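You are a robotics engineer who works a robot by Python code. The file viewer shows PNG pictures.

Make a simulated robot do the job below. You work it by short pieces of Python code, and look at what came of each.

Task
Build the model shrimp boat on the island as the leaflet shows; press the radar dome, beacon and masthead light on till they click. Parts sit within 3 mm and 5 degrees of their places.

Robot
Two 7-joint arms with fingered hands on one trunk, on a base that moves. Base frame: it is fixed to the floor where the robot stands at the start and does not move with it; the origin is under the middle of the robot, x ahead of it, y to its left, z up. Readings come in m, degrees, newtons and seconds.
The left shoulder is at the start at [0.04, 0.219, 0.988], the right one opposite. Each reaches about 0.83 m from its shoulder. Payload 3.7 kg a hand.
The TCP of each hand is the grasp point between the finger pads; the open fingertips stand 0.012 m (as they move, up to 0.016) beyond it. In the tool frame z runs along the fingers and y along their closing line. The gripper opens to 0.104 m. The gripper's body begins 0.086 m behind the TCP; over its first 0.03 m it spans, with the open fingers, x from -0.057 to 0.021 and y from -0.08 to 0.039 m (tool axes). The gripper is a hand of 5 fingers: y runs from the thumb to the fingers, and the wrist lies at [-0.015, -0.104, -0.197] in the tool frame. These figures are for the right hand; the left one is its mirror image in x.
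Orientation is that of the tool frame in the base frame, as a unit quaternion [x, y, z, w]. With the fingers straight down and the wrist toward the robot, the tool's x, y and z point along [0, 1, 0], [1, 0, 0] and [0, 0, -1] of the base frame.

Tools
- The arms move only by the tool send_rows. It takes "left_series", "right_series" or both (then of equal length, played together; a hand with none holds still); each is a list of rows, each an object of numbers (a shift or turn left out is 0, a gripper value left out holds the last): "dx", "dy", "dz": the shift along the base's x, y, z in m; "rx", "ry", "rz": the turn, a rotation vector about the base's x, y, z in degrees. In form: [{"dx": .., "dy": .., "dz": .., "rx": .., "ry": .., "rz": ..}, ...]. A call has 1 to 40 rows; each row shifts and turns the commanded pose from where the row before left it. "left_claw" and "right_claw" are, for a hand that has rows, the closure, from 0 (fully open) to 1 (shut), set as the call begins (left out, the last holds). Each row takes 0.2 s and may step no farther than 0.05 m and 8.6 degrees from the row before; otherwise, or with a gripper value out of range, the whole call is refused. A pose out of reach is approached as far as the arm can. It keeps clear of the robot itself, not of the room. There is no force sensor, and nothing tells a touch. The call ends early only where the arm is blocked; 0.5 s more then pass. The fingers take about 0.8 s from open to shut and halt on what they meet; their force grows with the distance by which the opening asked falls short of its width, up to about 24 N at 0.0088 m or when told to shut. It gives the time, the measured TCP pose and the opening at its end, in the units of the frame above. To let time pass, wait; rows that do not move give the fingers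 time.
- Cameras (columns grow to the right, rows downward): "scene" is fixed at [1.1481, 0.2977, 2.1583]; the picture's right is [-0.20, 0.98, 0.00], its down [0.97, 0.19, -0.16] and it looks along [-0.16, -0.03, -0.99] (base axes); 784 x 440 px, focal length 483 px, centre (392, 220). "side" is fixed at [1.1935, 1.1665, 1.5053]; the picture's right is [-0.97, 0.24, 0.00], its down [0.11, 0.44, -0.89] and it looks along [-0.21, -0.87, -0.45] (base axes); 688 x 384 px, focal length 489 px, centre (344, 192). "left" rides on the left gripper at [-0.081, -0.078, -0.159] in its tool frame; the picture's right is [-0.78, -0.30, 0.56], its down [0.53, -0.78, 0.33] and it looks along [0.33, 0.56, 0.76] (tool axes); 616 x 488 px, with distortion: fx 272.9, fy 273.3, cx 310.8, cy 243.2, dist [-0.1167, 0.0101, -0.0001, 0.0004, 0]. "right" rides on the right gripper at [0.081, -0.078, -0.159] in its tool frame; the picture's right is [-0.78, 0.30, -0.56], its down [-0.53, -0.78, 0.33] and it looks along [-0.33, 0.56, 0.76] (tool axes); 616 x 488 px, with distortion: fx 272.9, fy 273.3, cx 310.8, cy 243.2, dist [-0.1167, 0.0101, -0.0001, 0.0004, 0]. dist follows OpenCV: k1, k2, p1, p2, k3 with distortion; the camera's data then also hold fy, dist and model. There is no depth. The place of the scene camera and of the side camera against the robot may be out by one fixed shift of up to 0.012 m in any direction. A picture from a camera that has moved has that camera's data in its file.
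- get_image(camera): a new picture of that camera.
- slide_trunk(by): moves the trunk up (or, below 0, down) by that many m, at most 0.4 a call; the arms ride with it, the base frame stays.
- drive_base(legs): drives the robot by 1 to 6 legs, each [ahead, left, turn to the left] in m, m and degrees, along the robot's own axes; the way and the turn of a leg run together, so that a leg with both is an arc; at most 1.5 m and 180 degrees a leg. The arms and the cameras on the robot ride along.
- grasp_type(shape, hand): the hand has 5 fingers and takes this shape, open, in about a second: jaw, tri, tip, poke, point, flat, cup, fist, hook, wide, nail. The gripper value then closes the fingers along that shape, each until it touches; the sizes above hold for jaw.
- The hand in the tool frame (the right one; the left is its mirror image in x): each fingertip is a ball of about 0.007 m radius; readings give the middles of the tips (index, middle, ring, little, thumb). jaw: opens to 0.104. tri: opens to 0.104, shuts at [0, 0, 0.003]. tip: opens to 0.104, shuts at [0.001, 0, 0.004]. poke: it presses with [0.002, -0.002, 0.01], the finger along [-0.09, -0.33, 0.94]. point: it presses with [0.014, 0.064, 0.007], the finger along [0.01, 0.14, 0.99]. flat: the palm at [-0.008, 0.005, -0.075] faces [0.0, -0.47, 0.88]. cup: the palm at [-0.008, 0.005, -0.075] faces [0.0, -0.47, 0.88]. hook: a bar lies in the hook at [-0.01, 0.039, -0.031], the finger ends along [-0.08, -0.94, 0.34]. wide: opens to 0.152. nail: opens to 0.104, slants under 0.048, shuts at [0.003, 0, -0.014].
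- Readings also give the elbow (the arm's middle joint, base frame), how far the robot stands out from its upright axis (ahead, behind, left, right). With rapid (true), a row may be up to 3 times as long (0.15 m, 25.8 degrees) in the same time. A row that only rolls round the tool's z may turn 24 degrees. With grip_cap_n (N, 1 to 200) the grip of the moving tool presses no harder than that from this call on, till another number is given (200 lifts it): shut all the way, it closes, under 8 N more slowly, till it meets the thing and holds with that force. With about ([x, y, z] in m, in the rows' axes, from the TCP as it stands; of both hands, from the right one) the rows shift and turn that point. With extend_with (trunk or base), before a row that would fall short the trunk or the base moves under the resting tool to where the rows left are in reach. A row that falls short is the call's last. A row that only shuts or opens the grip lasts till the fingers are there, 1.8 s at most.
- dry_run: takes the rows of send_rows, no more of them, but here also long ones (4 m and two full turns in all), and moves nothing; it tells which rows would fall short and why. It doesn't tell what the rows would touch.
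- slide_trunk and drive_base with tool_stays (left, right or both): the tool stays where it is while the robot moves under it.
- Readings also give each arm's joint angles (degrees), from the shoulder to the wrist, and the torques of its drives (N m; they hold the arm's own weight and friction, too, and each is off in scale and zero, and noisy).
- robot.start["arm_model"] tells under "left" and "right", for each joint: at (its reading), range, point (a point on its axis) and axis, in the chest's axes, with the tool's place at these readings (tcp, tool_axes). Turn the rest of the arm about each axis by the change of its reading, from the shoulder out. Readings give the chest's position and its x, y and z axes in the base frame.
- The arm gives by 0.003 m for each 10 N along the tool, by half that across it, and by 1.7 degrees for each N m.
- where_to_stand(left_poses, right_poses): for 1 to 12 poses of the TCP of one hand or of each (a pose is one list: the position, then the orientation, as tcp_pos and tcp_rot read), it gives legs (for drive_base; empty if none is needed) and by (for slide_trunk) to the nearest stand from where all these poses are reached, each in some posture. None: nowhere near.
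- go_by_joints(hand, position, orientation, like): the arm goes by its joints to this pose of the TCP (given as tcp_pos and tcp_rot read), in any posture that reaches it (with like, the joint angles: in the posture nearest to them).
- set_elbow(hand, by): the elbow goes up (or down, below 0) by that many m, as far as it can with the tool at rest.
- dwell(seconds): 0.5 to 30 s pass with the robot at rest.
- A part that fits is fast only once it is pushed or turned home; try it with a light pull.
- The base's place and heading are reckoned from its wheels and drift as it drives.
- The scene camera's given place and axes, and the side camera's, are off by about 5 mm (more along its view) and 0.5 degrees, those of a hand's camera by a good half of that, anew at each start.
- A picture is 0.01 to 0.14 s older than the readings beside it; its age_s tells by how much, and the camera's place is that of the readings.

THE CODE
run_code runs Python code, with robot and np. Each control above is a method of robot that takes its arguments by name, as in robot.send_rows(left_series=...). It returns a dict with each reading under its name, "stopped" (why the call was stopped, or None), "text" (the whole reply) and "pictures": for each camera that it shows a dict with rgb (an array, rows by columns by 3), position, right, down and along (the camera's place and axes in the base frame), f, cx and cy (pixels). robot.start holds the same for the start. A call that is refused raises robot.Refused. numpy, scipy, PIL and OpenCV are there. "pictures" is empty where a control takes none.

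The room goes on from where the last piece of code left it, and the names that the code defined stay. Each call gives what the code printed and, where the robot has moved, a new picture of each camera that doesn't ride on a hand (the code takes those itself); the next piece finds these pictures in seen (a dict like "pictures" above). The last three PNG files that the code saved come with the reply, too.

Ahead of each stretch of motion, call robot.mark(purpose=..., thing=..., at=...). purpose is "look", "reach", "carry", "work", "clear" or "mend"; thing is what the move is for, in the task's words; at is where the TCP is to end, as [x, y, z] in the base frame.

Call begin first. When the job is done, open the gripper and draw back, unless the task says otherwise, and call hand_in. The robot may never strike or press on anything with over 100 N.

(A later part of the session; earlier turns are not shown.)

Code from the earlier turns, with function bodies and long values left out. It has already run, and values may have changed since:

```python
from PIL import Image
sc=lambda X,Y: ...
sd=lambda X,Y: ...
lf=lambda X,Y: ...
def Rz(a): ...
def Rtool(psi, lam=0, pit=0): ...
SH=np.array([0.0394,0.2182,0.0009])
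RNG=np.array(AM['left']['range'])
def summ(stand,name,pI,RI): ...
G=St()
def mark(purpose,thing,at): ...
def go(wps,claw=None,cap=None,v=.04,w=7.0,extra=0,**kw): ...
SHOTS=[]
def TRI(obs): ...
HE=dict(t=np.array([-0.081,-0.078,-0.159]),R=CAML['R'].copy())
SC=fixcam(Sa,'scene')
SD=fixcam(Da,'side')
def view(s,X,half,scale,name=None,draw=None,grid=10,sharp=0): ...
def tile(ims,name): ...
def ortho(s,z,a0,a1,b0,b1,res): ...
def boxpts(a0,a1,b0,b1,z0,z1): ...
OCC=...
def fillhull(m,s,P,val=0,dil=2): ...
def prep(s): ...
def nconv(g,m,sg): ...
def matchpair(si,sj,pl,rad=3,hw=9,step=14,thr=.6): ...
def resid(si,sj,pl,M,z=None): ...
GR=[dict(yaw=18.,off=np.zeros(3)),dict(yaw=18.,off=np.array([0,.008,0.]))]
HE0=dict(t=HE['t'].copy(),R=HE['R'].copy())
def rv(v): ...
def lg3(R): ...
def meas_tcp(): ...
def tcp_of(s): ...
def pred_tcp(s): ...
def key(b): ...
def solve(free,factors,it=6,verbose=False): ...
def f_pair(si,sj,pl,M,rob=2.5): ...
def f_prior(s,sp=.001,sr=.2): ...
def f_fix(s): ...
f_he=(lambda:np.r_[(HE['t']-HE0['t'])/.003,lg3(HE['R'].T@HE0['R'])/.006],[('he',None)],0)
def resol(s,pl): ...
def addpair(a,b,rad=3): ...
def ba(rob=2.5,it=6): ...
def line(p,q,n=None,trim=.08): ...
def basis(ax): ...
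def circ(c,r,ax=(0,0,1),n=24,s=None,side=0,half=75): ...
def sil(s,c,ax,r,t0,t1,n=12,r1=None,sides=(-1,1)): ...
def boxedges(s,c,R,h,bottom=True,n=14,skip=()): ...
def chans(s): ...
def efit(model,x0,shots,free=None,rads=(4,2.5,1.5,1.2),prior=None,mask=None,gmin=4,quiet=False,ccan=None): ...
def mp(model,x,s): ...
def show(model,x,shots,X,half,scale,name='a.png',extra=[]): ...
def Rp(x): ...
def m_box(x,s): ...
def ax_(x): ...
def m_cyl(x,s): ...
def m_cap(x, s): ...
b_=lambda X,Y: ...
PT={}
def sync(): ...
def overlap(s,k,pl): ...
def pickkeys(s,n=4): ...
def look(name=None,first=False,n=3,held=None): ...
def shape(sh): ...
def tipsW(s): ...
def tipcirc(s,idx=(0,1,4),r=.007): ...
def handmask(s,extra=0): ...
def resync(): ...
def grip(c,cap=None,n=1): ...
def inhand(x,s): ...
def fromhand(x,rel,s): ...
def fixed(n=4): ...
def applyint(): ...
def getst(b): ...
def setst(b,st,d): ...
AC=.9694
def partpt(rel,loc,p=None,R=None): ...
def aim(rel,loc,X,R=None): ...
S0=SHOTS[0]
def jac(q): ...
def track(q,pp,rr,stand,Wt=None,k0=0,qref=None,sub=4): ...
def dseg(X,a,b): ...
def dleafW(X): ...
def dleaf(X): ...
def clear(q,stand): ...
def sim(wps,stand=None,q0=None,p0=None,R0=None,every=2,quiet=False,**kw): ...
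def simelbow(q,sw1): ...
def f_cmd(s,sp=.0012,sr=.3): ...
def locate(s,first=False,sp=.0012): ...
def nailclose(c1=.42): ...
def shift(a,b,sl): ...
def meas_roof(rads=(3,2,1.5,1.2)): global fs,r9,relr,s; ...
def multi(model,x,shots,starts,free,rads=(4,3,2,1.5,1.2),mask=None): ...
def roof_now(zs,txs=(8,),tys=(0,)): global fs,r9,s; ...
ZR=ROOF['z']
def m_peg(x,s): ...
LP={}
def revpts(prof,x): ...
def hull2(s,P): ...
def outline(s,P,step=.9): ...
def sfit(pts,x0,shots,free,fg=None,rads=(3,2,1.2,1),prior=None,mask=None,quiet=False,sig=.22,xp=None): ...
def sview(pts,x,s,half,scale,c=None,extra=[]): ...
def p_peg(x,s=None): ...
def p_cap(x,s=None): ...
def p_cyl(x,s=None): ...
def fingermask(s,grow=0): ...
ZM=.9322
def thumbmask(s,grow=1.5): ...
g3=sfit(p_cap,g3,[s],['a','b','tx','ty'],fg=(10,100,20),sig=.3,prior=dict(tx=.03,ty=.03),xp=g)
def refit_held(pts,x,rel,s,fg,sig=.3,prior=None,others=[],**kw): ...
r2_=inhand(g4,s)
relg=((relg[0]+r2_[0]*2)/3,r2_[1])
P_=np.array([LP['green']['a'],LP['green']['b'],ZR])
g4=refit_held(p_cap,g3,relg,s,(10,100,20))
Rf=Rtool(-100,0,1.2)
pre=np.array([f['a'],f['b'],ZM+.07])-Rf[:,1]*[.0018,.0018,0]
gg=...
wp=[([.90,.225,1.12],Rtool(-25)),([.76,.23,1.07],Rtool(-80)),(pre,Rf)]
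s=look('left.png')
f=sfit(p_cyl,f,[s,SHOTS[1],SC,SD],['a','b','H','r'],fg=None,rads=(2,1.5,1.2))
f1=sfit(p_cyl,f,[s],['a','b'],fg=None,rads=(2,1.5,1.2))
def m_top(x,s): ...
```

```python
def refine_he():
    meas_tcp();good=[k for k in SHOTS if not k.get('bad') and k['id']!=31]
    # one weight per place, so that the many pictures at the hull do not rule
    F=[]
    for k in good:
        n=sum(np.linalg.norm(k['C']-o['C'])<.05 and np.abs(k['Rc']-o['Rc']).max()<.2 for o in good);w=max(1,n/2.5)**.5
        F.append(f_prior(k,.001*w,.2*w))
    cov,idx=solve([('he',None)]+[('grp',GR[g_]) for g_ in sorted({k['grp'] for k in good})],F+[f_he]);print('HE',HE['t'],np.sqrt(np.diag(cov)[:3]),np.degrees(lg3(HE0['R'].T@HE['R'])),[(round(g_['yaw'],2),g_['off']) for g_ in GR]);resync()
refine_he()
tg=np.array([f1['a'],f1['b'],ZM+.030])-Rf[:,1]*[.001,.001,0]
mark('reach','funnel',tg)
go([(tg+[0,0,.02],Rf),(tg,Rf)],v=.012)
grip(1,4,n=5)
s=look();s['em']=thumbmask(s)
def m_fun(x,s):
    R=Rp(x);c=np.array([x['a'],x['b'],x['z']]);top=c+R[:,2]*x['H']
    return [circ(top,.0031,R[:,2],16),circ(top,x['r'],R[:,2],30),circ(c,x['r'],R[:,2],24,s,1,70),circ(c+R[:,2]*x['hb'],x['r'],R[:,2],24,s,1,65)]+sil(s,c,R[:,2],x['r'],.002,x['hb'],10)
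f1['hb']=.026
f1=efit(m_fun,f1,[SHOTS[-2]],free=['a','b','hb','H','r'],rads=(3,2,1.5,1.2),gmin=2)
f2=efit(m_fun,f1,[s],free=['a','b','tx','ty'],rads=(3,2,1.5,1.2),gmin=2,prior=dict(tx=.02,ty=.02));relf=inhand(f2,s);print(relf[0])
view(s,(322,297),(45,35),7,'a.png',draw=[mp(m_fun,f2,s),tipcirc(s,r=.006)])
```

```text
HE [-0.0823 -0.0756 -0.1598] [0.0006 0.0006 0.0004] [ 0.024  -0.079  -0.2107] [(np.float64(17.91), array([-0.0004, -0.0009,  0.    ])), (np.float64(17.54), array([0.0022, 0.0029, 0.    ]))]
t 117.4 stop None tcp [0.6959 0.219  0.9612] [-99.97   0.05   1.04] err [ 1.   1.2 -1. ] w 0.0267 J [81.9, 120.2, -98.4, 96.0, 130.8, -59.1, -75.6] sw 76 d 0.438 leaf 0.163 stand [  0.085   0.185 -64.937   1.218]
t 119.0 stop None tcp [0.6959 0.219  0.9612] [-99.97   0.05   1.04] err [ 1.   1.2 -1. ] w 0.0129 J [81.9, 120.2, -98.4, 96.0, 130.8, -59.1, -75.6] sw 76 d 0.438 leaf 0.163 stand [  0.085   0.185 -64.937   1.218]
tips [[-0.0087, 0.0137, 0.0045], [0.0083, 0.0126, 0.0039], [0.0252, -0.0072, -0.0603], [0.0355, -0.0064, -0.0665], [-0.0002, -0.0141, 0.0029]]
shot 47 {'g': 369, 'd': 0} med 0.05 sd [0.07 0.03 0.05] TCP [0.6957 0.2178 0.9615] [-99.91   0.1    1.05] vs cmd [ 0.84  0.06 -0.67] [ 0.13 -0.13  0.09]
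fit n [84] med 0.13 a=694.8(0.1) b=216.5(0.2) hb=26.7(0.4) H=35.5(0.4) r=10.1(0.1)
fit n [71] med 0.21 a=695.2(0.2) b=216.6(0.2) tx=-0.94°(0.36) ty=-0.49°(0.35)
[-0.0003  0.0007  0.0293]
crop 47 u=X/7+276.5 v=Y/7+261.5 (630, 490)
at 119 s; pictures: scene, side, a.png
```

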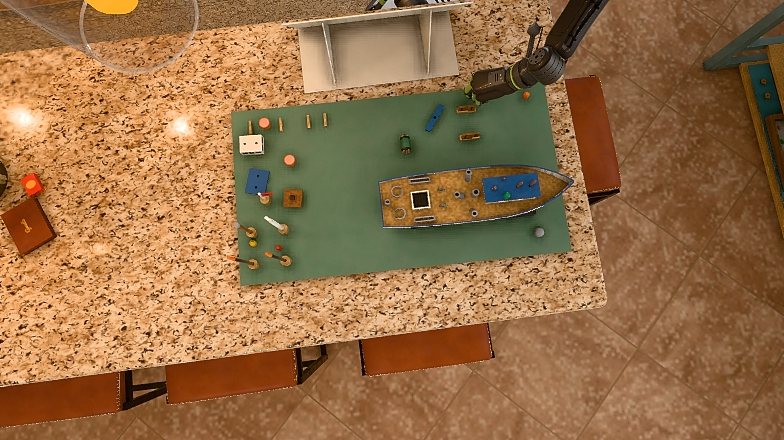

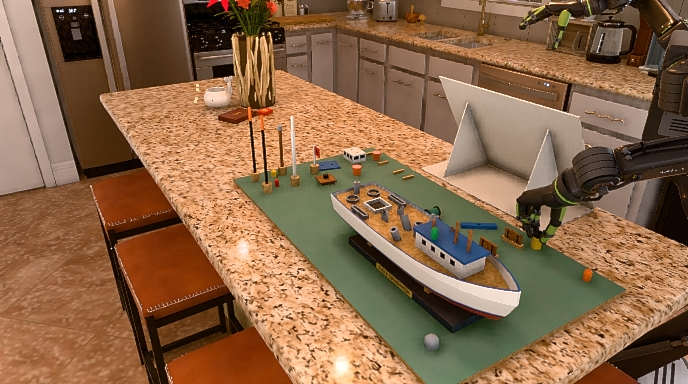

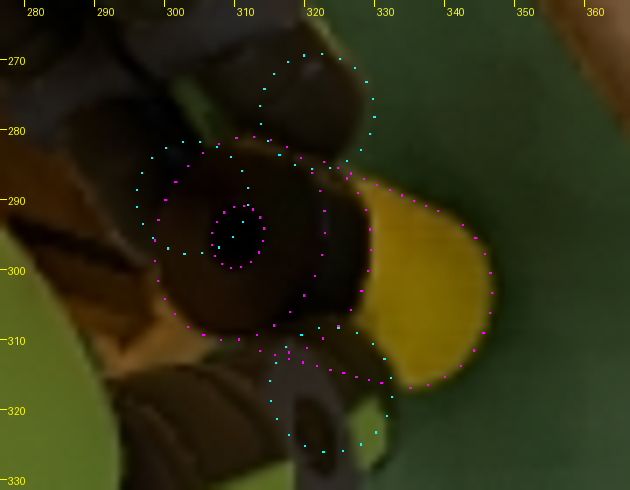

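```python
Rf2=Rtool(-15,0,1.2);P_=np.array([AC,.1929,ZR])
tg=aim(relf,[0,0,0],P_+[0,0,.019+.006],Rf2)
wp=[(G.p+[0,0,.045],None),([.77,.22,1.08],Rtool(-75)),([.91,.2,1.14],Rtool(-25)),(tg+[-.004,0,.02],Rf2),(tg,Rf2)]
sim(wp,quiet=True,v=.035)
mark('carry','funnel',tg)
go(wp,v=.035)
s=look(held=boxpts(-.012,.012,-.012,.012,-.01,.032));s['em']=thumbmask(s);fs=fixed()
def refit_e(model,x,rel,s,others=[],prior=None,rads=(2.5,1.5,1.2),**kw):
    x0=fromhand(x,rel,s)
    return efit(model,x0,[s]+others,free=['a','b','z','tx','ty'],rads=rads,gmin=2,prior=prior or dict(a=.0005,b=.0005,z=.0008,tx=.03,ty=.03),**kw)
f3=refit_e(m_fun,f2,relf,s);print(inhand(f3,s)[0],partpt(relf,[0,0,0]))
tile([view(s,(325,297),(45,35),6,draw=[mp(m_fun,f3,s)]),sview(p_cyl,f3,fs[1],20,10,extra=[circ([AC,.1929,1.073],.0028)[0]])],'a.png')
```

```text
rows 16 min clear [0.073 0.097 0.125 0.103] min margin [89. 25. 52. 46. 33. 36. 98.] max d 0.574 end q [ 51.  80. -12.  48.  52. -76.   6.] sw 130
t 122.8 stop None tcp [0.9682 0.1952 1.1092] [-15.01  -0.11   1.21] err [0.  1.7 0.7] w 0.0129 J [44.7, 80.9, -6.8, 50.1, 53.6, -75.6, 7.0] sw 128 d 0.570 leaf 0.084 stand [  0.085   0.185 -64.929   1.221]
shot 48 {'g': 324, 'd': 188} med 0.08 sd [0.07 0.06 0.09] TCP [0.9683 0.1945 1.1101] [-15.06  -0.1    1.18] vs cmd [0.12 0.99 1.67] [-0.09  0.05 -0.07]
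fit n [74] med 0.16 a=969.8(0.3) b=193.9(0.2) z=1081.0(0.6) tx=0.71°(0.30) ty=-1.19°(0.32)
[-0.0002  0.001   0.0291] [0.9695 0.1938 1.0808]
crop 48 u=X/6+279.5 v=Y/6+261.5 (540, 420)
crop side* u=X/10+414.5 v=Y/10+185.5 (400, 400)
at 123 s; pictures: scene, side, a.png
```

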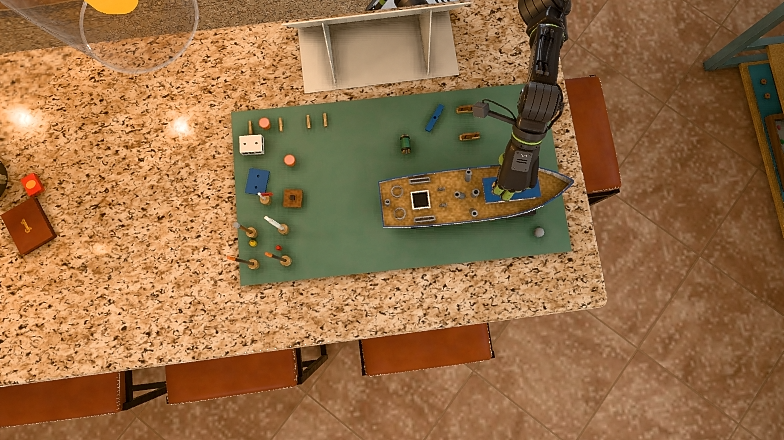

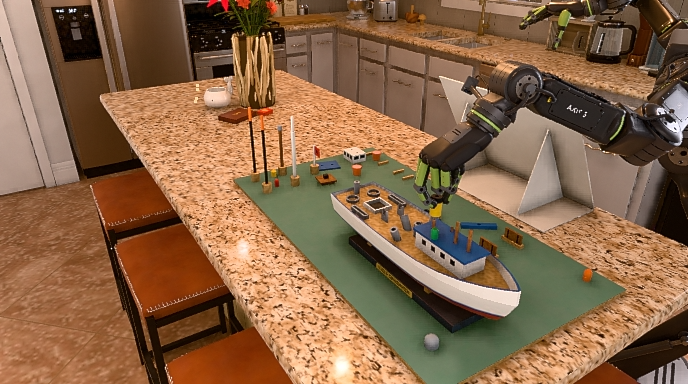

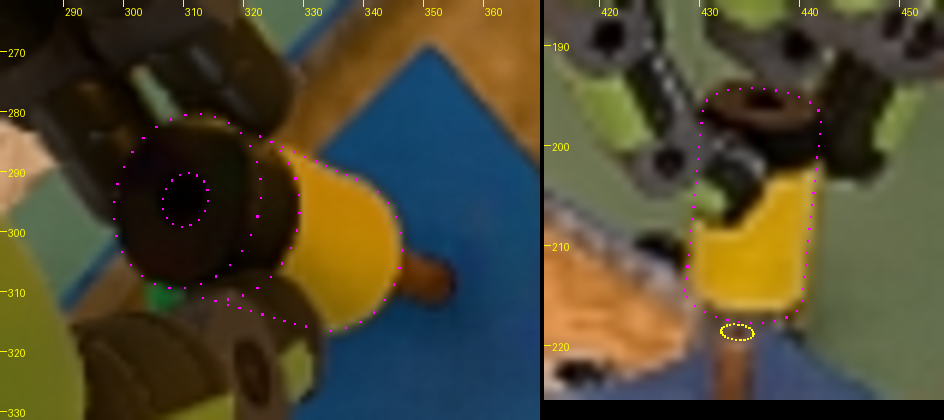

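```python
f4=refit_e(m_fun,f2,relf,s,others=[fs[1]],rads=(1.5,1.2))
r2_=inhand(f4,s);relf=((relf[0]+r2_[0])/2,r2_[1])
go([(aim(relf,[0,0,0],P_+[0,0,.0215]),None),(aim(relf,[0,0,0],P_+[0,0,.0135]),None)],v=.0028)
s=look(held=boxpts(-.012,.012,-.012,.012,-.01,.032));s['em']=thumbmask(s)
f3=refit_e(m_fun,f2,relf,s,prior=dict(a=.001,b=.001,z=.002,tx=.05,ty=.05),rads=(4,2.5,1.5,1.2));print(inhand(f3,s)[0])
if f3['z']<1.0695:
    go([(aim(inhand(f3,s),[0,0,0],P_+[0,0,-.0005]),None)],v=.004)
    s=look();s['em']=thumbmask(s);f3=refit_e(m_fun,f2,relf,s,prior=dict(a=.001,b=.001,z=.002,tx=.05,ty=.05),rads=(4,2.5,1.5,1.2))
view(s,(325,297),(45,35),6,'a.png',draw=[mp(m_fun,f3,s)])
```

```text
fit n [73, 77] med 0.19 a=969.9(0.2) b=194.0(0.1) z=1080.7(0.2) tx=0.65°(0.26) ty=-1.04°(0.30)
t 124.9 stop None tcp [0.969  0.1935 1.0944] [-15.1   -0.11   1.21] err [ 0.9 -0.  -2.6] w 0.0136 J [36.3, 82.1, -4.1, 51.4, 57.4, -72.5, 9.0] sw 122 d 0.567 leaf 0.090 stand [  0.085   0.185 -64.931   1.222]
shot 49 {'g': 342, 'd': 199} med 0.08 sd [0.06 0.05 0.08] TCP [0.9685 0.1927 1.0946] [-15.18  -0.01   1.2 ] vs cmd [ 0.46 -0.86 -2.44] [ 0.08 -0.05 -0.11]
fit n [75] med 0.18 a=970.2(0.4) b=193.3(0.3) z=1065.9(0.9) tx=3.61°(0.32) ty=-0.32°(0.39)
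[0.0011 0.0009 0.0287]
t 126.1 stop None tcp [0.9676 0.1937 1.0843] [-15.18  -0.03   1.46] err [-0.   1.4  1.9] w 0.0122 J [28.3, 83.3, -0.9, 52.4, 60.7, -69.8, 10.6] sw 118 d 0.565 leaf 0.096 stand [  0.085   0.185 -64.934   1.222]
shot 50 {'g': 343, 'd': 220} med 0.08 sd [0.05 0.05 0.07] TCP [0.9679 0.1934 1.084 ] [-15.16   0.     1.34] vs cmd [0.29 1.14 1.58] [-0.03 -0.14  0.02]
fit n [76] med 0.24 a=971.1(0.5) b=194.0(0.3) z=1054.8(1.0) tx=2.22°(0.37) ty=-2.34°(0.44)
crop 50 u=X/6+279.5 v=Y/6+261.5 (540, 420)
at 126 s; pictures: scene, side, a.png
```

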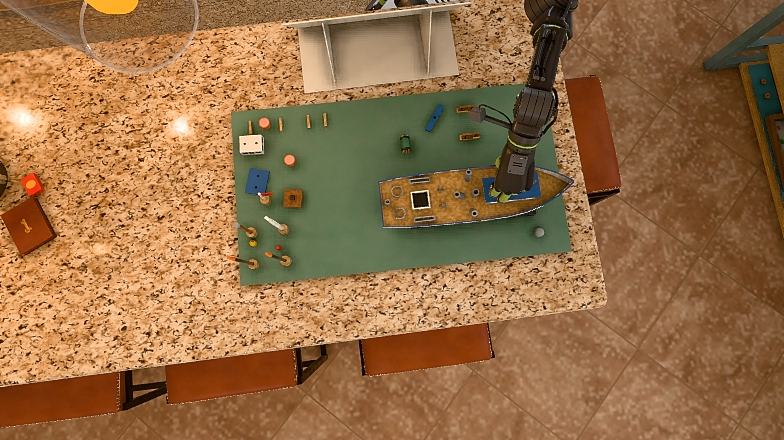

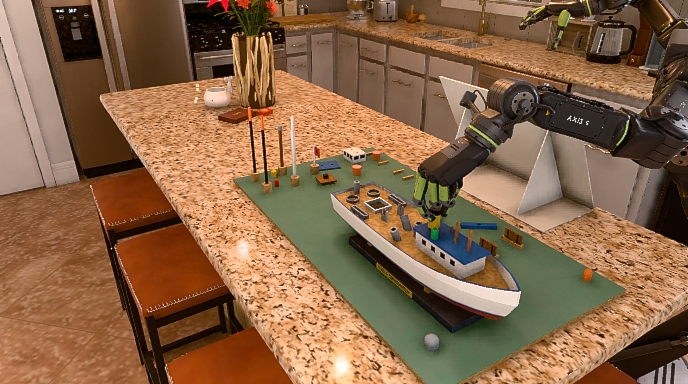

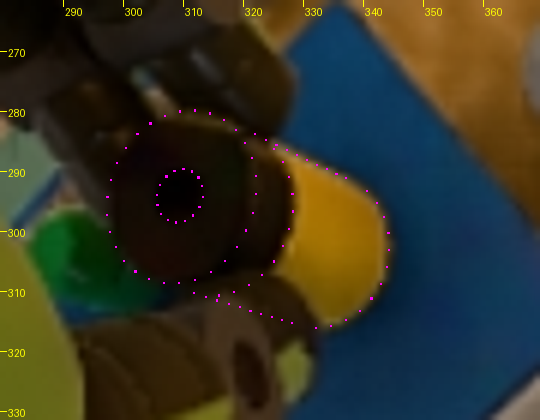

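```python
mark('clear','funnel',G.p+[0,0,.05])
grip(.72,200)
go([(G.p+[0,0,.05],None)],v=.014)
s=look();fs=fixed()
ff=efit(m_fun,dict(f2,a=AC,b=.1929,z=ZR,tx=0,ty=0),[s]+fs,free=['a','b','z'],rads=(2,1.5,1.2),gmin=2,mask={s['id']:thumbmask(s)})
OCC['cab']=boxpts(AC-.03,AC+.03,.17,.302,1.0175,1.092)
tile([view(SHOTS[11],(430,45),(115,55),5.5),],'a.png')
tile([view(SC,(265,215),(45,62),7),view(SD,(292,150),(58,50),7)],'b.png')
```

```text
t 127.4 stop None tcp [0.9677 0.1926 1.0831] [-15.1   -0.03   1.3 ] err [-0.2 -0.8 -0.9] w 0.0292 J [28.5, 83.2, -1.0, 52.5, 60.6, -69.9, 10.7] sw 118 d 0.565 leaf 0.095 stand [  0.085   0.185 -64.933   1.222]
tips [[-0.0092, 0.0214, 0.0041], [0.0091, 0.0225, 0.0034], [0.0249, -0.0081, -0.0557], [0.0367, -0.0075, -0.0623], [-0.0004, -0.0213, 0.0036]]
t 128.7 stop None tcp [0.9684 0.1903 1.1342] [-15.18  -0.03   1.3 ] err [ 0.4 -3.1  0.2] w 0.0291 J [56.5, 78.7, -10.2, 48.7, 47.5, -80.0, 4.5] sw 136 d 0.572 leaf 0.072 stand [  0.085   0.185 -64.933   1.222]
shot 51 {'g': 338, 'd': 168} med 0.07 sd [0.07 0.07 0.09] TCP [0.9676 0.1915 1.1334] [-15.17  -0.1    1.27] vs cmd [-0.28 -1.93 -0.55] [-0.08  0.1  -0.02]
fit n [86, 80, 88] med 0.17 a=969.7(0.1) b=193.0(0.1) z=1055.0(0.1)
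crop 11 u=X/5.5+314.5 v=Y/5.5+-0.5 (1265, 550)
crop scene u=X/7+219.5 v=Y/7+152.5 (630, 868)
crop side u=X/7+233.5 v=Y/7+99.5 (812, 700)
at 129 s; pictures: scene, side, a.png, b.png
```

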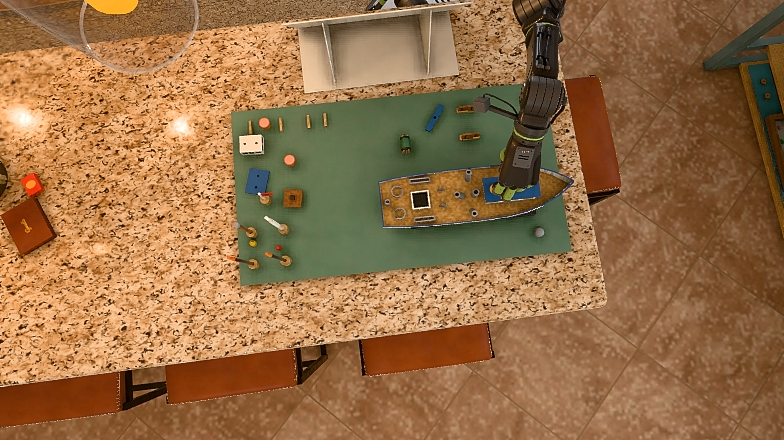

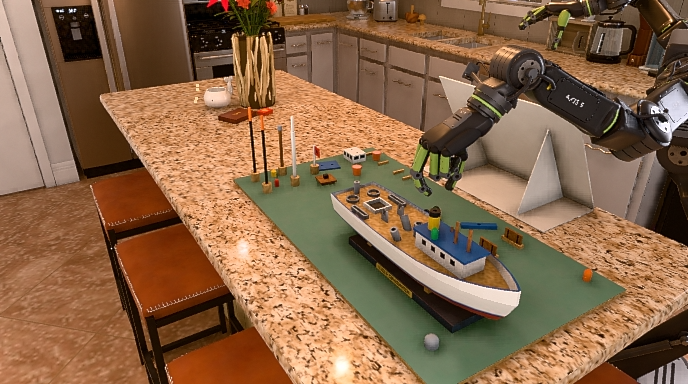

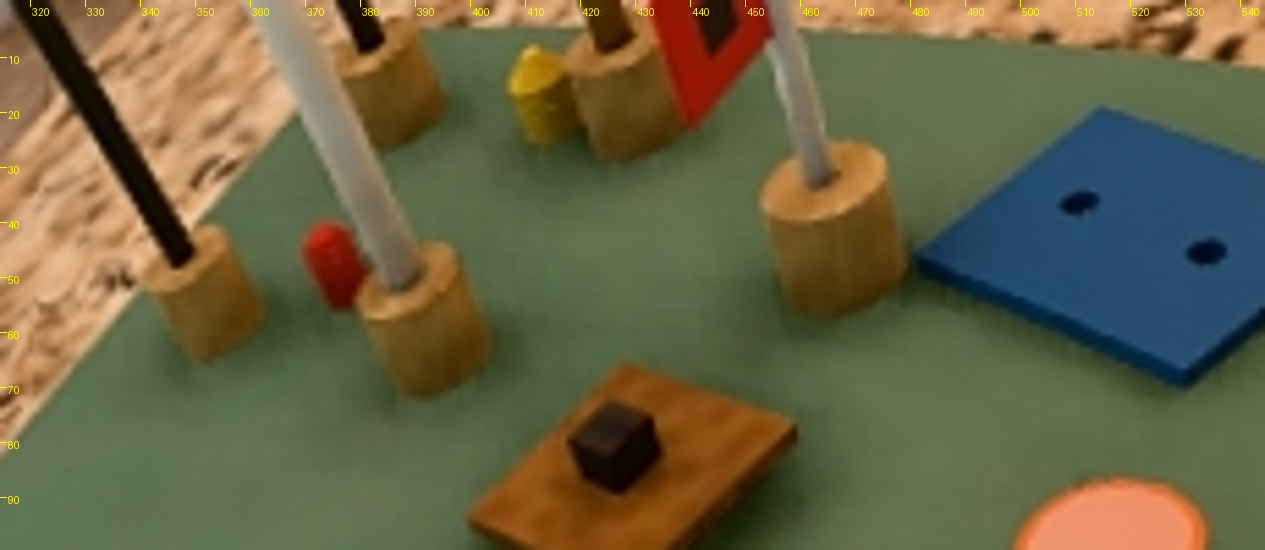

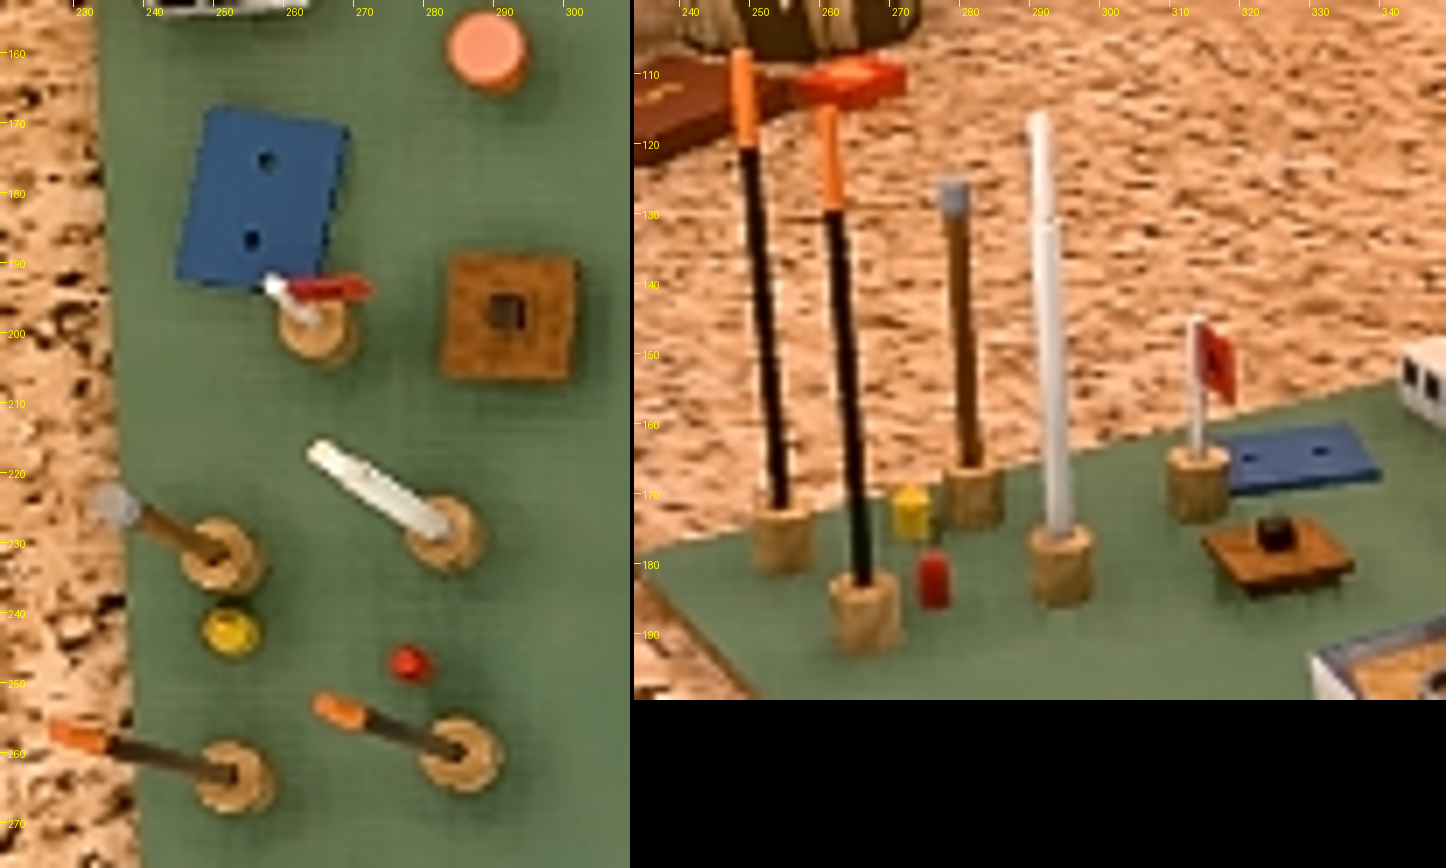

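```python
c_=lambda X,Y:np.array([X/7+219.5,Y/7+152.5]);d_=lambda X,Y:np.array([(X-634)/7+233.5,Y/7+99.5]);e_=lambda X,Y:np.array([X/5.5+314.5,Y/5.5-.5])
POLE={}
for n,base,top in [('mast',[(SC,c_(443,530)),(SD,d_(1061,534)),(SHOTS[11],e_(403,282))],[(SC,c_(317,451)),(SD,d_(1039,114))]),
 ('out2',[(SC,c_(460,752)),(SD,d_(863,582)),(SHOTS[11],e_(181,260))],[(SC,c_(323,705)),(SD,d_(828,106))]),
 ('out1',[(SC,c_(231,775)),(SD,d_(779,509)),(SHOTS[11],e_(372,47))],[(SC,c_(57,731)),(SD,d_(742,50))]),
 ('boom',[(SC,c_(219,553)),(SD,d_(969,465)),(SHOTS[11],e_(616,45))],[(SC,c_(112,501)),(SD,d_(953,182))]),
 ('flag',[(SC,c_(313,324)),(SD,d_(1198,454)),(SHOTS[11],e_(823,180))],[(SC,c_(272,283)),(SD,d_(1195,317))])]:
    B_,e1=TRI(base);T_,e2=TRI(top);POLE[n]=(B_,T_);print(n,B_,T_,np.abs(e1).max(),np.abs(e2).max())
for n,fg in (('red',(150,20,10)),('yellow',(170,140,10))):
    PT[n]=sfit(p_cap,dict(PT[n],z=ZM,d=.006,H=.02),[SC,SD,SHOTS[0]],['a','b','H','r'],fg=fg,sig=.25,mask={0:None})
PT['dome']=sfit(p_cap,dict(PT['dome'],z=ZM,d=.011,H=.022),[SC,SD],['a','b','H','r','d'])
for n,o in dict(s2a=[(SC,(298,385)),(SD,(141,306))],s2b=[(SC,(168,403)),(SD,(112,247))],s1b=[(SC,(362,374)),(SD,(166,366))]).items(): print(n,TRI(o))
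tile([view(SC,(400,360),(250,60),2.4,grid=20),],'a.png');view(SD,(170,280),(100,104),3,'b.png',grid=20)
```

```text
mast [ 0.9891 -0.3226  0.9562] [ 0.9888 -0.3247  1.1221] 0.5 0.1
out2 [ 1.0695 -0.3232  0.9564] [ 1.0692 -0.3244  1.1388] 0.4 0.1
out1 [ 1.0688 -0.4041  0.9555] [ 1.068  -0.4046  1.1377] 0.4 0.0
boom [ 0.9885 -0.4036  0.955 ] [ 0.9883 -0.4034  1.0735] 0.5 0.2
flag [ 0.9085 -0.363   0.9558] [ 0.908  -0.3616  1.0159] 0.5 0.2
sfit n [19, 23, 25] med 0.10 a=1034.9(0.3) b=-340.5(0.4) H=18.3(0.9) r=5.5(0.3)
sfit n [21, 26, 29] med 0.11 a=1015.9(0.3) b=-403.4(0.4) H=20.6(0.7) r=7.0(0.3)
sfit n [31, 57] med 0.10 a=1070.3(0.3) b=318.4(0.3) H=17.3(2.6) r=11.1(0.3) d=3.3(3.6)
s2a (array([ 1.416 , -0.3734,  0.672 ]), [[-0.2, 1.5], [1.3, 0.0]])
s2b (array([ 1.4289, -0.7715,  0.6353]), [[-0.1, 1.6], [1.7, 0.1]])
s1b (array([ 1.4096, -0.1857,  0.6247]), [[-0.0, 0.1], [0.1, 0.0]])
crop scene u=X/2.4+149.5 v=Y/2.4+299.5 (1200, 288)
crop side u=X/3+69.5 v=Y/3+175.5 (600, 624)
at 129 s; pictures: a.png, b.png
```

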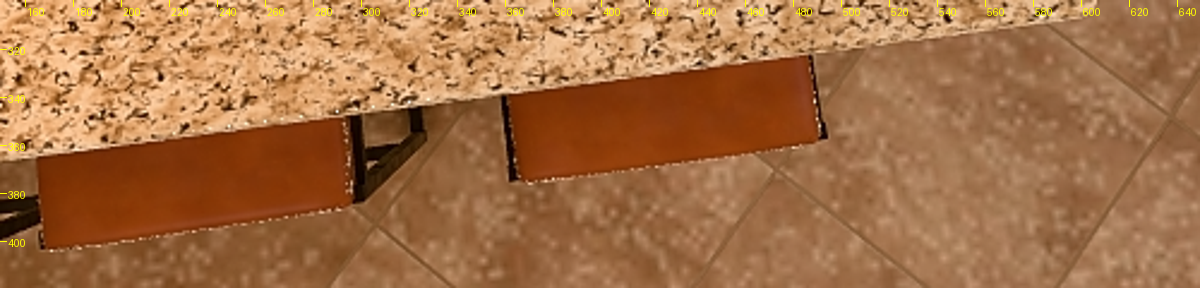

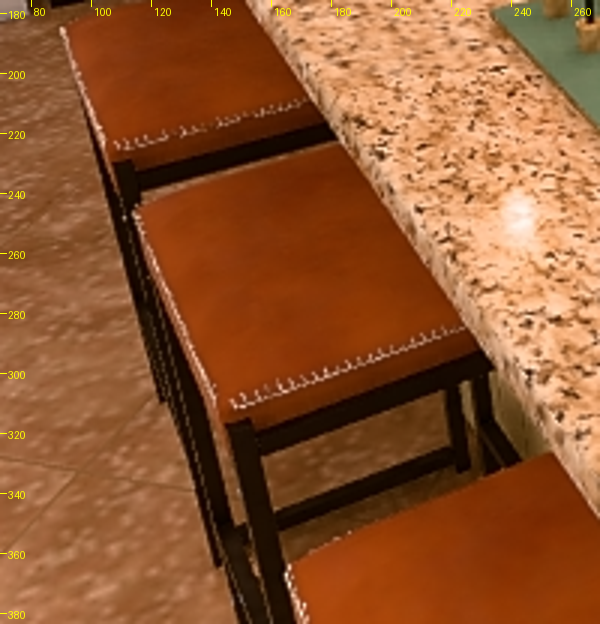

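```python
S11=SHOTS[11]
X1=TRI([(SC,sc(139,296)-.5),(S0,lf(692,111))])[0];X2=TRI([(SC,sc(186,292)-.5),(S0,lf(716,84))])[0];X2b=TRI([(SC,sc(186,292)-.5),(S0,lf(692,111))]);X1b=TRI([(SC,sc(139,296)-.5),(S0,lf(716,84))]);print(X1b,X2b)
Xa,Xb=X1b[0],X2b[0]
wh=dict(a=(Xa[0]+Xb[0])/2,b=(Xa[1]+Xb[1])/2,z=(Xa[2]+Xb[2])/2,yaw=np.arctan2(*(Xb-Xa)[1::-1]),L=.058,W=.046,H=.026,h1=.015,h2=-.015,hr=.0032)
wh=efit(m_box,wh,[S0,SC,SD],rads=(2.5,1.5,1.2),prior=dict(hr=.0003))
Xa=TRI([(SC,c_(267,160)),(S11,e_(1206,252))])[0];Xb=TRI([(SC,c_(252,240)),(S11,e_(1080,202))])[0];print(Xa,Xb)
wr=dict(a=(Xa[0]+Xb[0])/2,b=(Xa[1]+Xb[1])/2,z=.937,yaw=np.arctan2(*(Xb-Xa)[1::-1]),L=.064,W=.052,H=.005,h1=.015,h2=-.015,hr=.0034,bot=0)
wr=efit(m_box,wr,[S11,S0,SC],free=['a','b','z','yaw','L','W','h1','h2'],rads=(2.5,1.5,1.2),mask={11:None})
BK={}
for n,o in (('b2',[(SC,sc(319,360)-.5),(SD,sd(492,346)-.5)]),('b1',[(SC,sc(216,211)-.5),(SD,sd(564,297)-.5)])):
    X=TRI(o)[0];BK[n]=sfit(p_cyl,dict(a=X[0],b=X[1],z=ZM,r=.011,r2=.014,H=.025),[SC,SD]+([S11] if n=='b2' else []),['a','b','H','r','r2'],fg=(220,100,50),sig=.3,mask={11:None})
tile([view(S0,[wh['a'],wh['b'],.95],28,7,draw=[mp(m_box,wh,S0)]),view(SD,[wh['a'],wh['b'],.95],18,10,draw=[mp(m_box,wh,SD)]),view(S11,[wr['a'],wr['b'],.937],(50,35),4,draw=[mp(m_box,wr,S11)]),sview(p_cyl,BK['b2'],S11,28,5)],'a.png')
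```

```text
(array([ 0.7591, -0.4029,  0.9578]), [[0.0, 0.0], [0.0, -0.0]]) (array([ 0.7599, -0.3728,  0.9587]), [[-0.1, -0.1], [-0.1, 0.1]])
fit n [125, 126, 123] med 0.10 a=759.6(0.1) b=-387.9(0.2) z=957.8(0.2) yaw=88.10°(0.29) L=57.2(0.3) W=45.0(0.3) H=24.4(0.3) h1=14.5(0.3) h2=-15.2(0.3) hr=2.9(0.1)
[ 0.8414 -0.3796  0.9371] [ 0.8705 -0.3877  0.9369]
fit n [88, 88, 88] med 0.11 a=855.9(0.2) b=-383.8(0.2) z=936.7(0.2) yaw=-15.03°(0.20) L=65.8(0.2) W=51.7(0.2) h1=15.2(0.2) h2=-14.9(0.2)
sfit n [33, 36, 133] med 0.17 a=813.0(0.1) b=-293.1(0.2) H=23.3(0.3) r=10.7(0.2) r2=13.3(0.1)
sfit n [38, 26] med 0.06 a=706.6(0.7) b=-349.6(0.6) H=24.0(1.4) r=9.9(0.7) r2=13.0(0.5)
crop 0 u=X/7+505.5 v=Y/7+6.5 (392, 392)
crop side u=X/10+335.5 v=Y/10+134.5 (360, 360)
crop 11 u=X/4+471.5 v=Y/4+4.5 (400, 280)
crop 11 u=X/5+487.5 v=Y/5+79.5 (280, 280)
at 129 s; pictures: a.png
```

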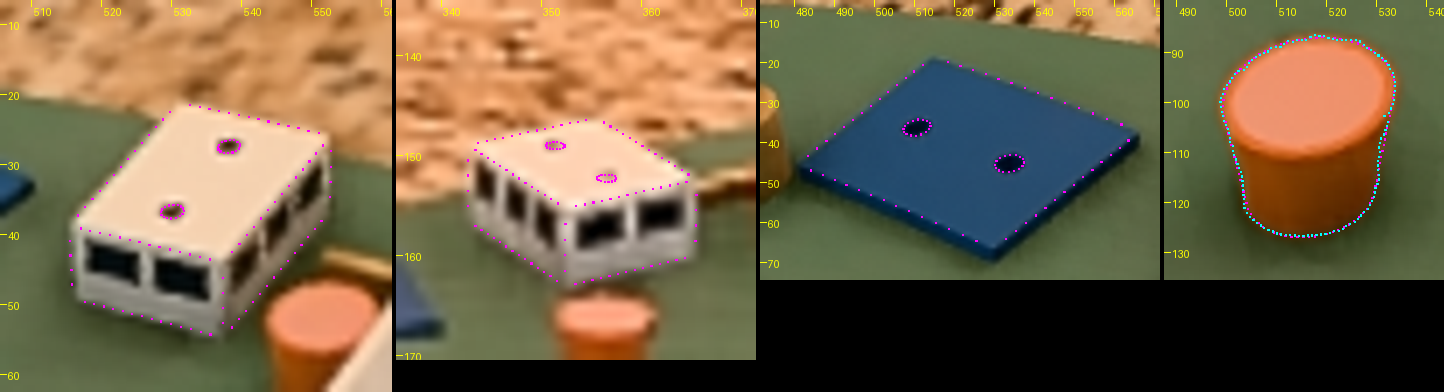

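```python
F=fixed()
Image.fromarray(F[0]['rgb']).resize((1568,880),Image.BICUBIC).save('sc.png')
Image.fromarray(F[1]['rgb']).resize((1376,768),Image.BICUBIC).save('sd.png')
print(RNG,SH)
```

```text
[[ -66.  170.]
 [ -23.  147.]
 [-147.  147.]
 [   2.  144.]
 [-164.  164.]
 [-115.  115.]
 [-172.  172.]] [0.0394 0.2182 0.0009]
at 129 s; pictures: sc.png, sd.png
```

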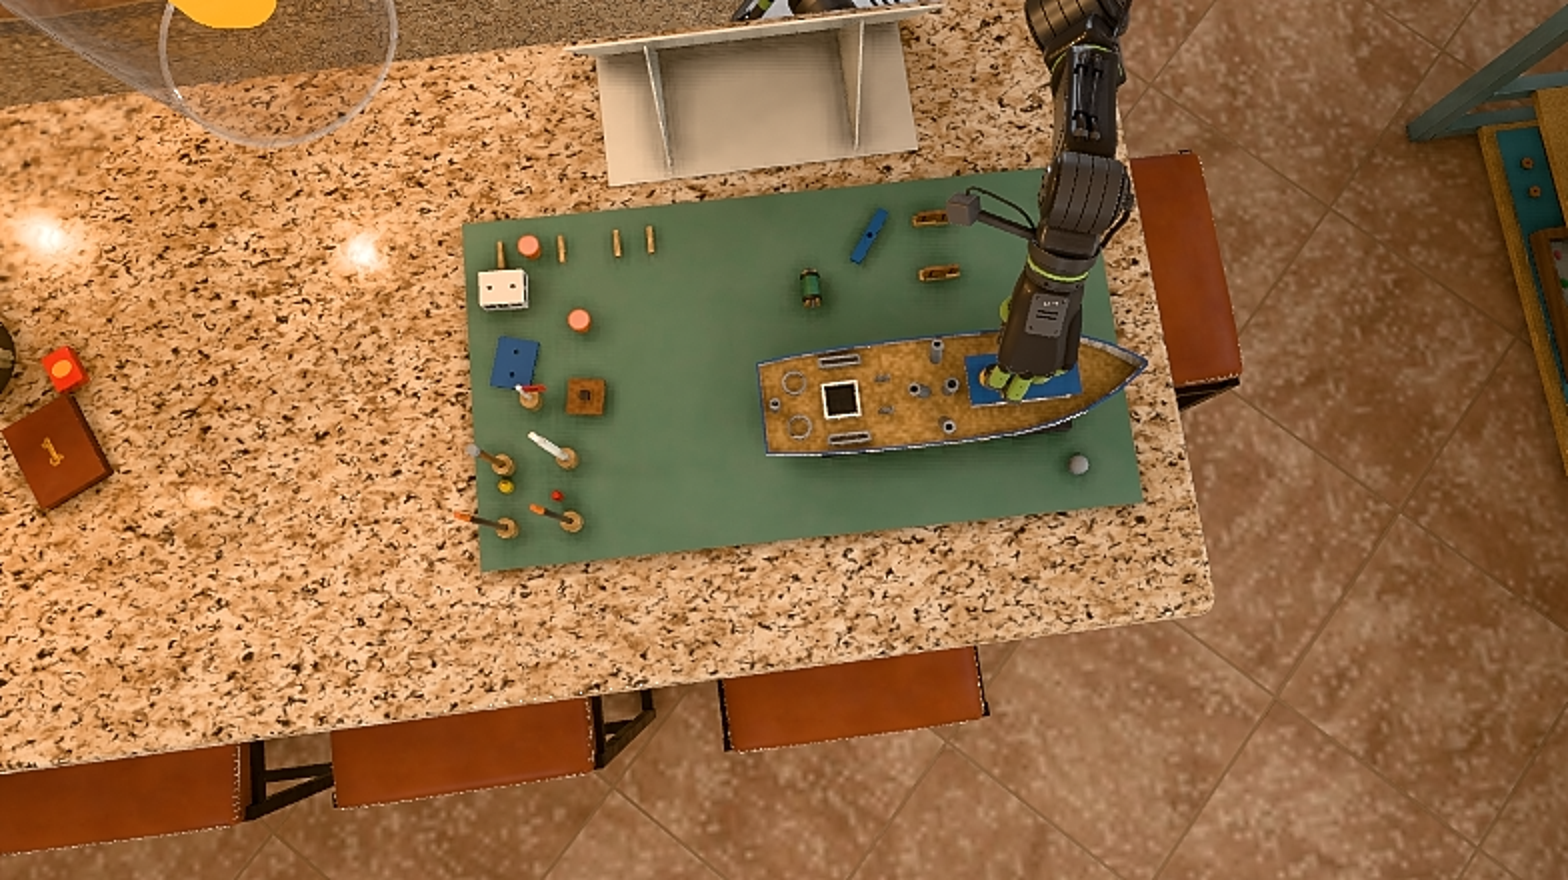

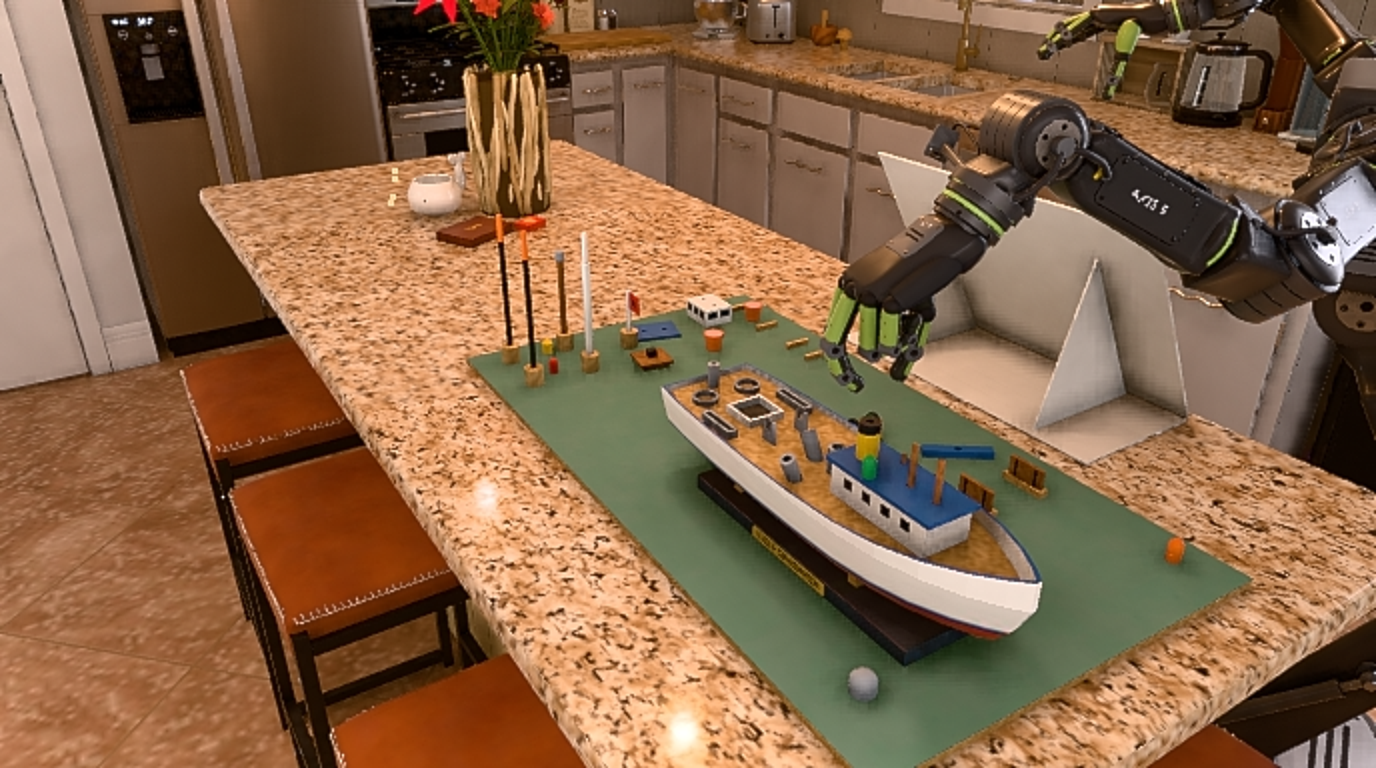

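```python
import types
fs=[k for k,v in globals().items() if isinstance(v,types.FunctionType)]
print(fs)
for hd,a0,b0 in [(-80,.095,-.48),(-65,.10,-.535),(-50,.11,-.59)]:
    st=(a0,b0,hd,1.222);print('stand',st,np.round(Rz(hd).as_matrix()@SH+[a0,b0,0],3))
    summ(st,'wh pick',[.7596,-.3879,.95],Rtool(-2))
    summ(st,'wh put',[.92,-.2,.95],Rtool(0))
    summ(st,'wr pick',[.856,-.384,.938],Rtool(75))
    summ(st,'wr put',[.84,-.14,.938],Rtool(0))
    summ(st,'b1 pick',[.7066,-.35,.95],Rtool(30))
    summ(st,'b1 put',[.92,-.27,.95],Rtool(30))
```

```text
['save', 'Kof', 'Rof', 'proj', 'ray', 'onz', 'tri', 'crop', 'sc', 'sd', 'lf', 'rt', 'Rz', 'least_squares', 'fk', 'toI', 'frI', 'avg', 'rect', 'pose', 'camat', 'score', 'minimize', 'deconv', 'dleaf', 'scoreR', 'rows_between', 'brief', 'A', 'B', 'Rtool', 'Ry_', 'ik', 'swivel', 'toChest', 'seg', 'evalpose', 'summ', 'o2w', 'w2o', 'mkpath', 'angles', 'standof', 'report', 'mark', 'go', 'dry', 'shot', 'leg_to', 'rays', 'pcam', 'PJ', 'BP', 'TRI', 'initcam', 'fixcam', 'view', 'tile', 'ortho', 'boxpts', 'fillhull', 'prep', 'nconv', 'matchpair', 'resid', 'rv', 'lg3', 'meas_tcp', 'tcp_of', 'pred_tcp', 'getst', 'setst', 'key', 'solve', 'f_pair', 'f_prior', 'f_fix', 'resol', 'addpair', 'ba', 'map_coordinates', 'gaussian_filter1d', 'line', 'basis', 'circ', 'sil', 'boxedges', 'chans', 'efit', 'mp', 'show', 'Rp', 'm_box', 'ax_', 'm_cyl', 'm_cap', 'b_', 'sync', 'overlap', 'pickkeys', 'locate', 'look', 'shape', 'tipsW', 'tipcirc', 'handmask', 'resync', 'grip', 'inhand', 'fromhand', 'fixed', '_get', '_set', 'applyint', 'partpt', 'aim', 'jac', 'track', 'dseg', 'dleafW', 'clear', 'sim', 'simelbow', 'f_cmd', 'nailclose', 'shift', 'meas_roof', 'multi', 'roof_now', 'm_peg', 'revpts', 'hull2', 'outline', 'sfit', 'sview', 'p_peg', 'p_cap', 'p_cyl',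 'fingermask', 'thumbmask', 'refit_held', 'f', 'm_top', 'refine_he', 'm_fun', 'refit_e', 'c_', 'd_', 'e_']
stand (0.095, -0.48, -80, 1.222) [ 0.317 -0.481  0.001]
wh pick d 0.365 sw -40 180 best -40 30 0.107 [ 139.   50.   92.  114.  -53.  -47. -118.]
wh put d 0.585 sw 170 180 best 180 23 0.04 [146. 124. -51.  41.  19. -72. -31.]
wr pick d 0.505 sw -20 180 best 40 35 0.12 [ 36. 112. -86.  76.  88. -69. 126.]
wr put none; best 180 12 0.006 [-35.  44. 135.  56.  23. -81. -38.]
b1 pick d 0.315 sw -40 180 best -40 18 0.108 [ 138.   46.   94.  126.  -33.  -34. -110.]
b1 put d 0.539 sw -40 180 best -30 37 0.155 [ -20.  110. -101.   64. -125.  -18.  -23.]
stand (0.1, -0.535, -65, 1.222) [ 0.314 -0.478  0.001]
wh pick d 0.366 sw -40 180 best -40 30 0.107 [ 129.   39.  107.  114.  -53.  -47. -118.]
wh put d 0.586 sw -40 180 best -40 33 0.074 [137.  79.  93.  41. -99. -45. -67.]
wr pick d 0.508 sw -20 180 best 40 39 0.119 [ -6. 108. -42.  75.  89. -69. 126.]
wr put d 0.557 sw -40 0 best -40 28 0.032 [ -11.  102. -119.   56.  -88.  -49.  -88.]
b1 pick d 0.317 sw -40 180 best -40 19 0.108 [ 129.   35.  109.  125.  -33.  -34. -110.]
b1 put d 0.540 sw -40 180 best -40 36 0.161 [ 122.   60.  111.   63. -111.  -23.  -29.]
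stand (0.11, -0.59, -50, 1.222) [ 0.302 -0.48   0.001]
wh pick d 0.378 sw -40 180 best -40 29 0.107 [ 122.   28.  118.  111.  -55.  -46. -116.]
wh put d 0.597 sw -40 180 best -40 20 0.058 [ 104.   69.  127.   33. -103.  -46.  -60.]
wr pick d 0.519 sw -20 180 best 40 20 0.119 [-46. 114.   0.  71.  90. -69. 123.]
wr put d 0.567 sw -40 -20 best -40 38 0.022 [122.  71. 109.  52. -91. -49. -84.]
b1 pick d 0.328 sw -40 180 best -40 21 0.108 [ 124.   23.  119.  123.  -35.  -32. -108.]
b1 put d 0.552 sw -40 180 best 180 39 0.104 [ 27.  49.  56.  58.  -7. -76.  11.]
at 129 s; pictures: none, as the robot has not moved
```

```python
F=fixed(8)
p,R=G.p,G.R
T=p+np.array(G.last['left_fingertips'])@R.T
print(G.last['left_fingertips'])
a=view(F[1],p+[0,0,.06],(70,70),6,draw=[T,[p+R@np.array([.015,-.1045,-.197])],[p+R@HE['t']]],grid=20)
b=view(F[0],p+[-.04,0,.05],(70,70),6,draw=[T,[p+R@np.array([.015,-.1045,-.197])],[p+R@HE['t']]],grid=20)
tile([a,b],'a.png')
a=view(F[1],[.8,-.35,.95],(60,35),7,grid=20);b=view(F[0],[.8,-.35,.95],(50,55),7,grid=20)
tile([a,b],'b.png')
```

```text
[[-0.0092, 0.0214, 0.0041], [0.0091, 0.0225, 0.0034], [0.0249, -0.0081, -0.0557], [0.0361, -0.0075, -0.0615], [-0.0004, -0.0213, 0.0036]]
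crop side* u=X/6+369.5 v=Y/6+83.5 (840, 840)
crop scene* u=X/6+431.5 v=Y/6+84.5 (840, 840)
crop side* u=X/7+288.5 v=Y/7+124.5 (840, 490)
crop scene* u=X/7+215.5 v=Y/7+101.5 (700, 770)
at 129 s; pictures: a.png, b.png
```

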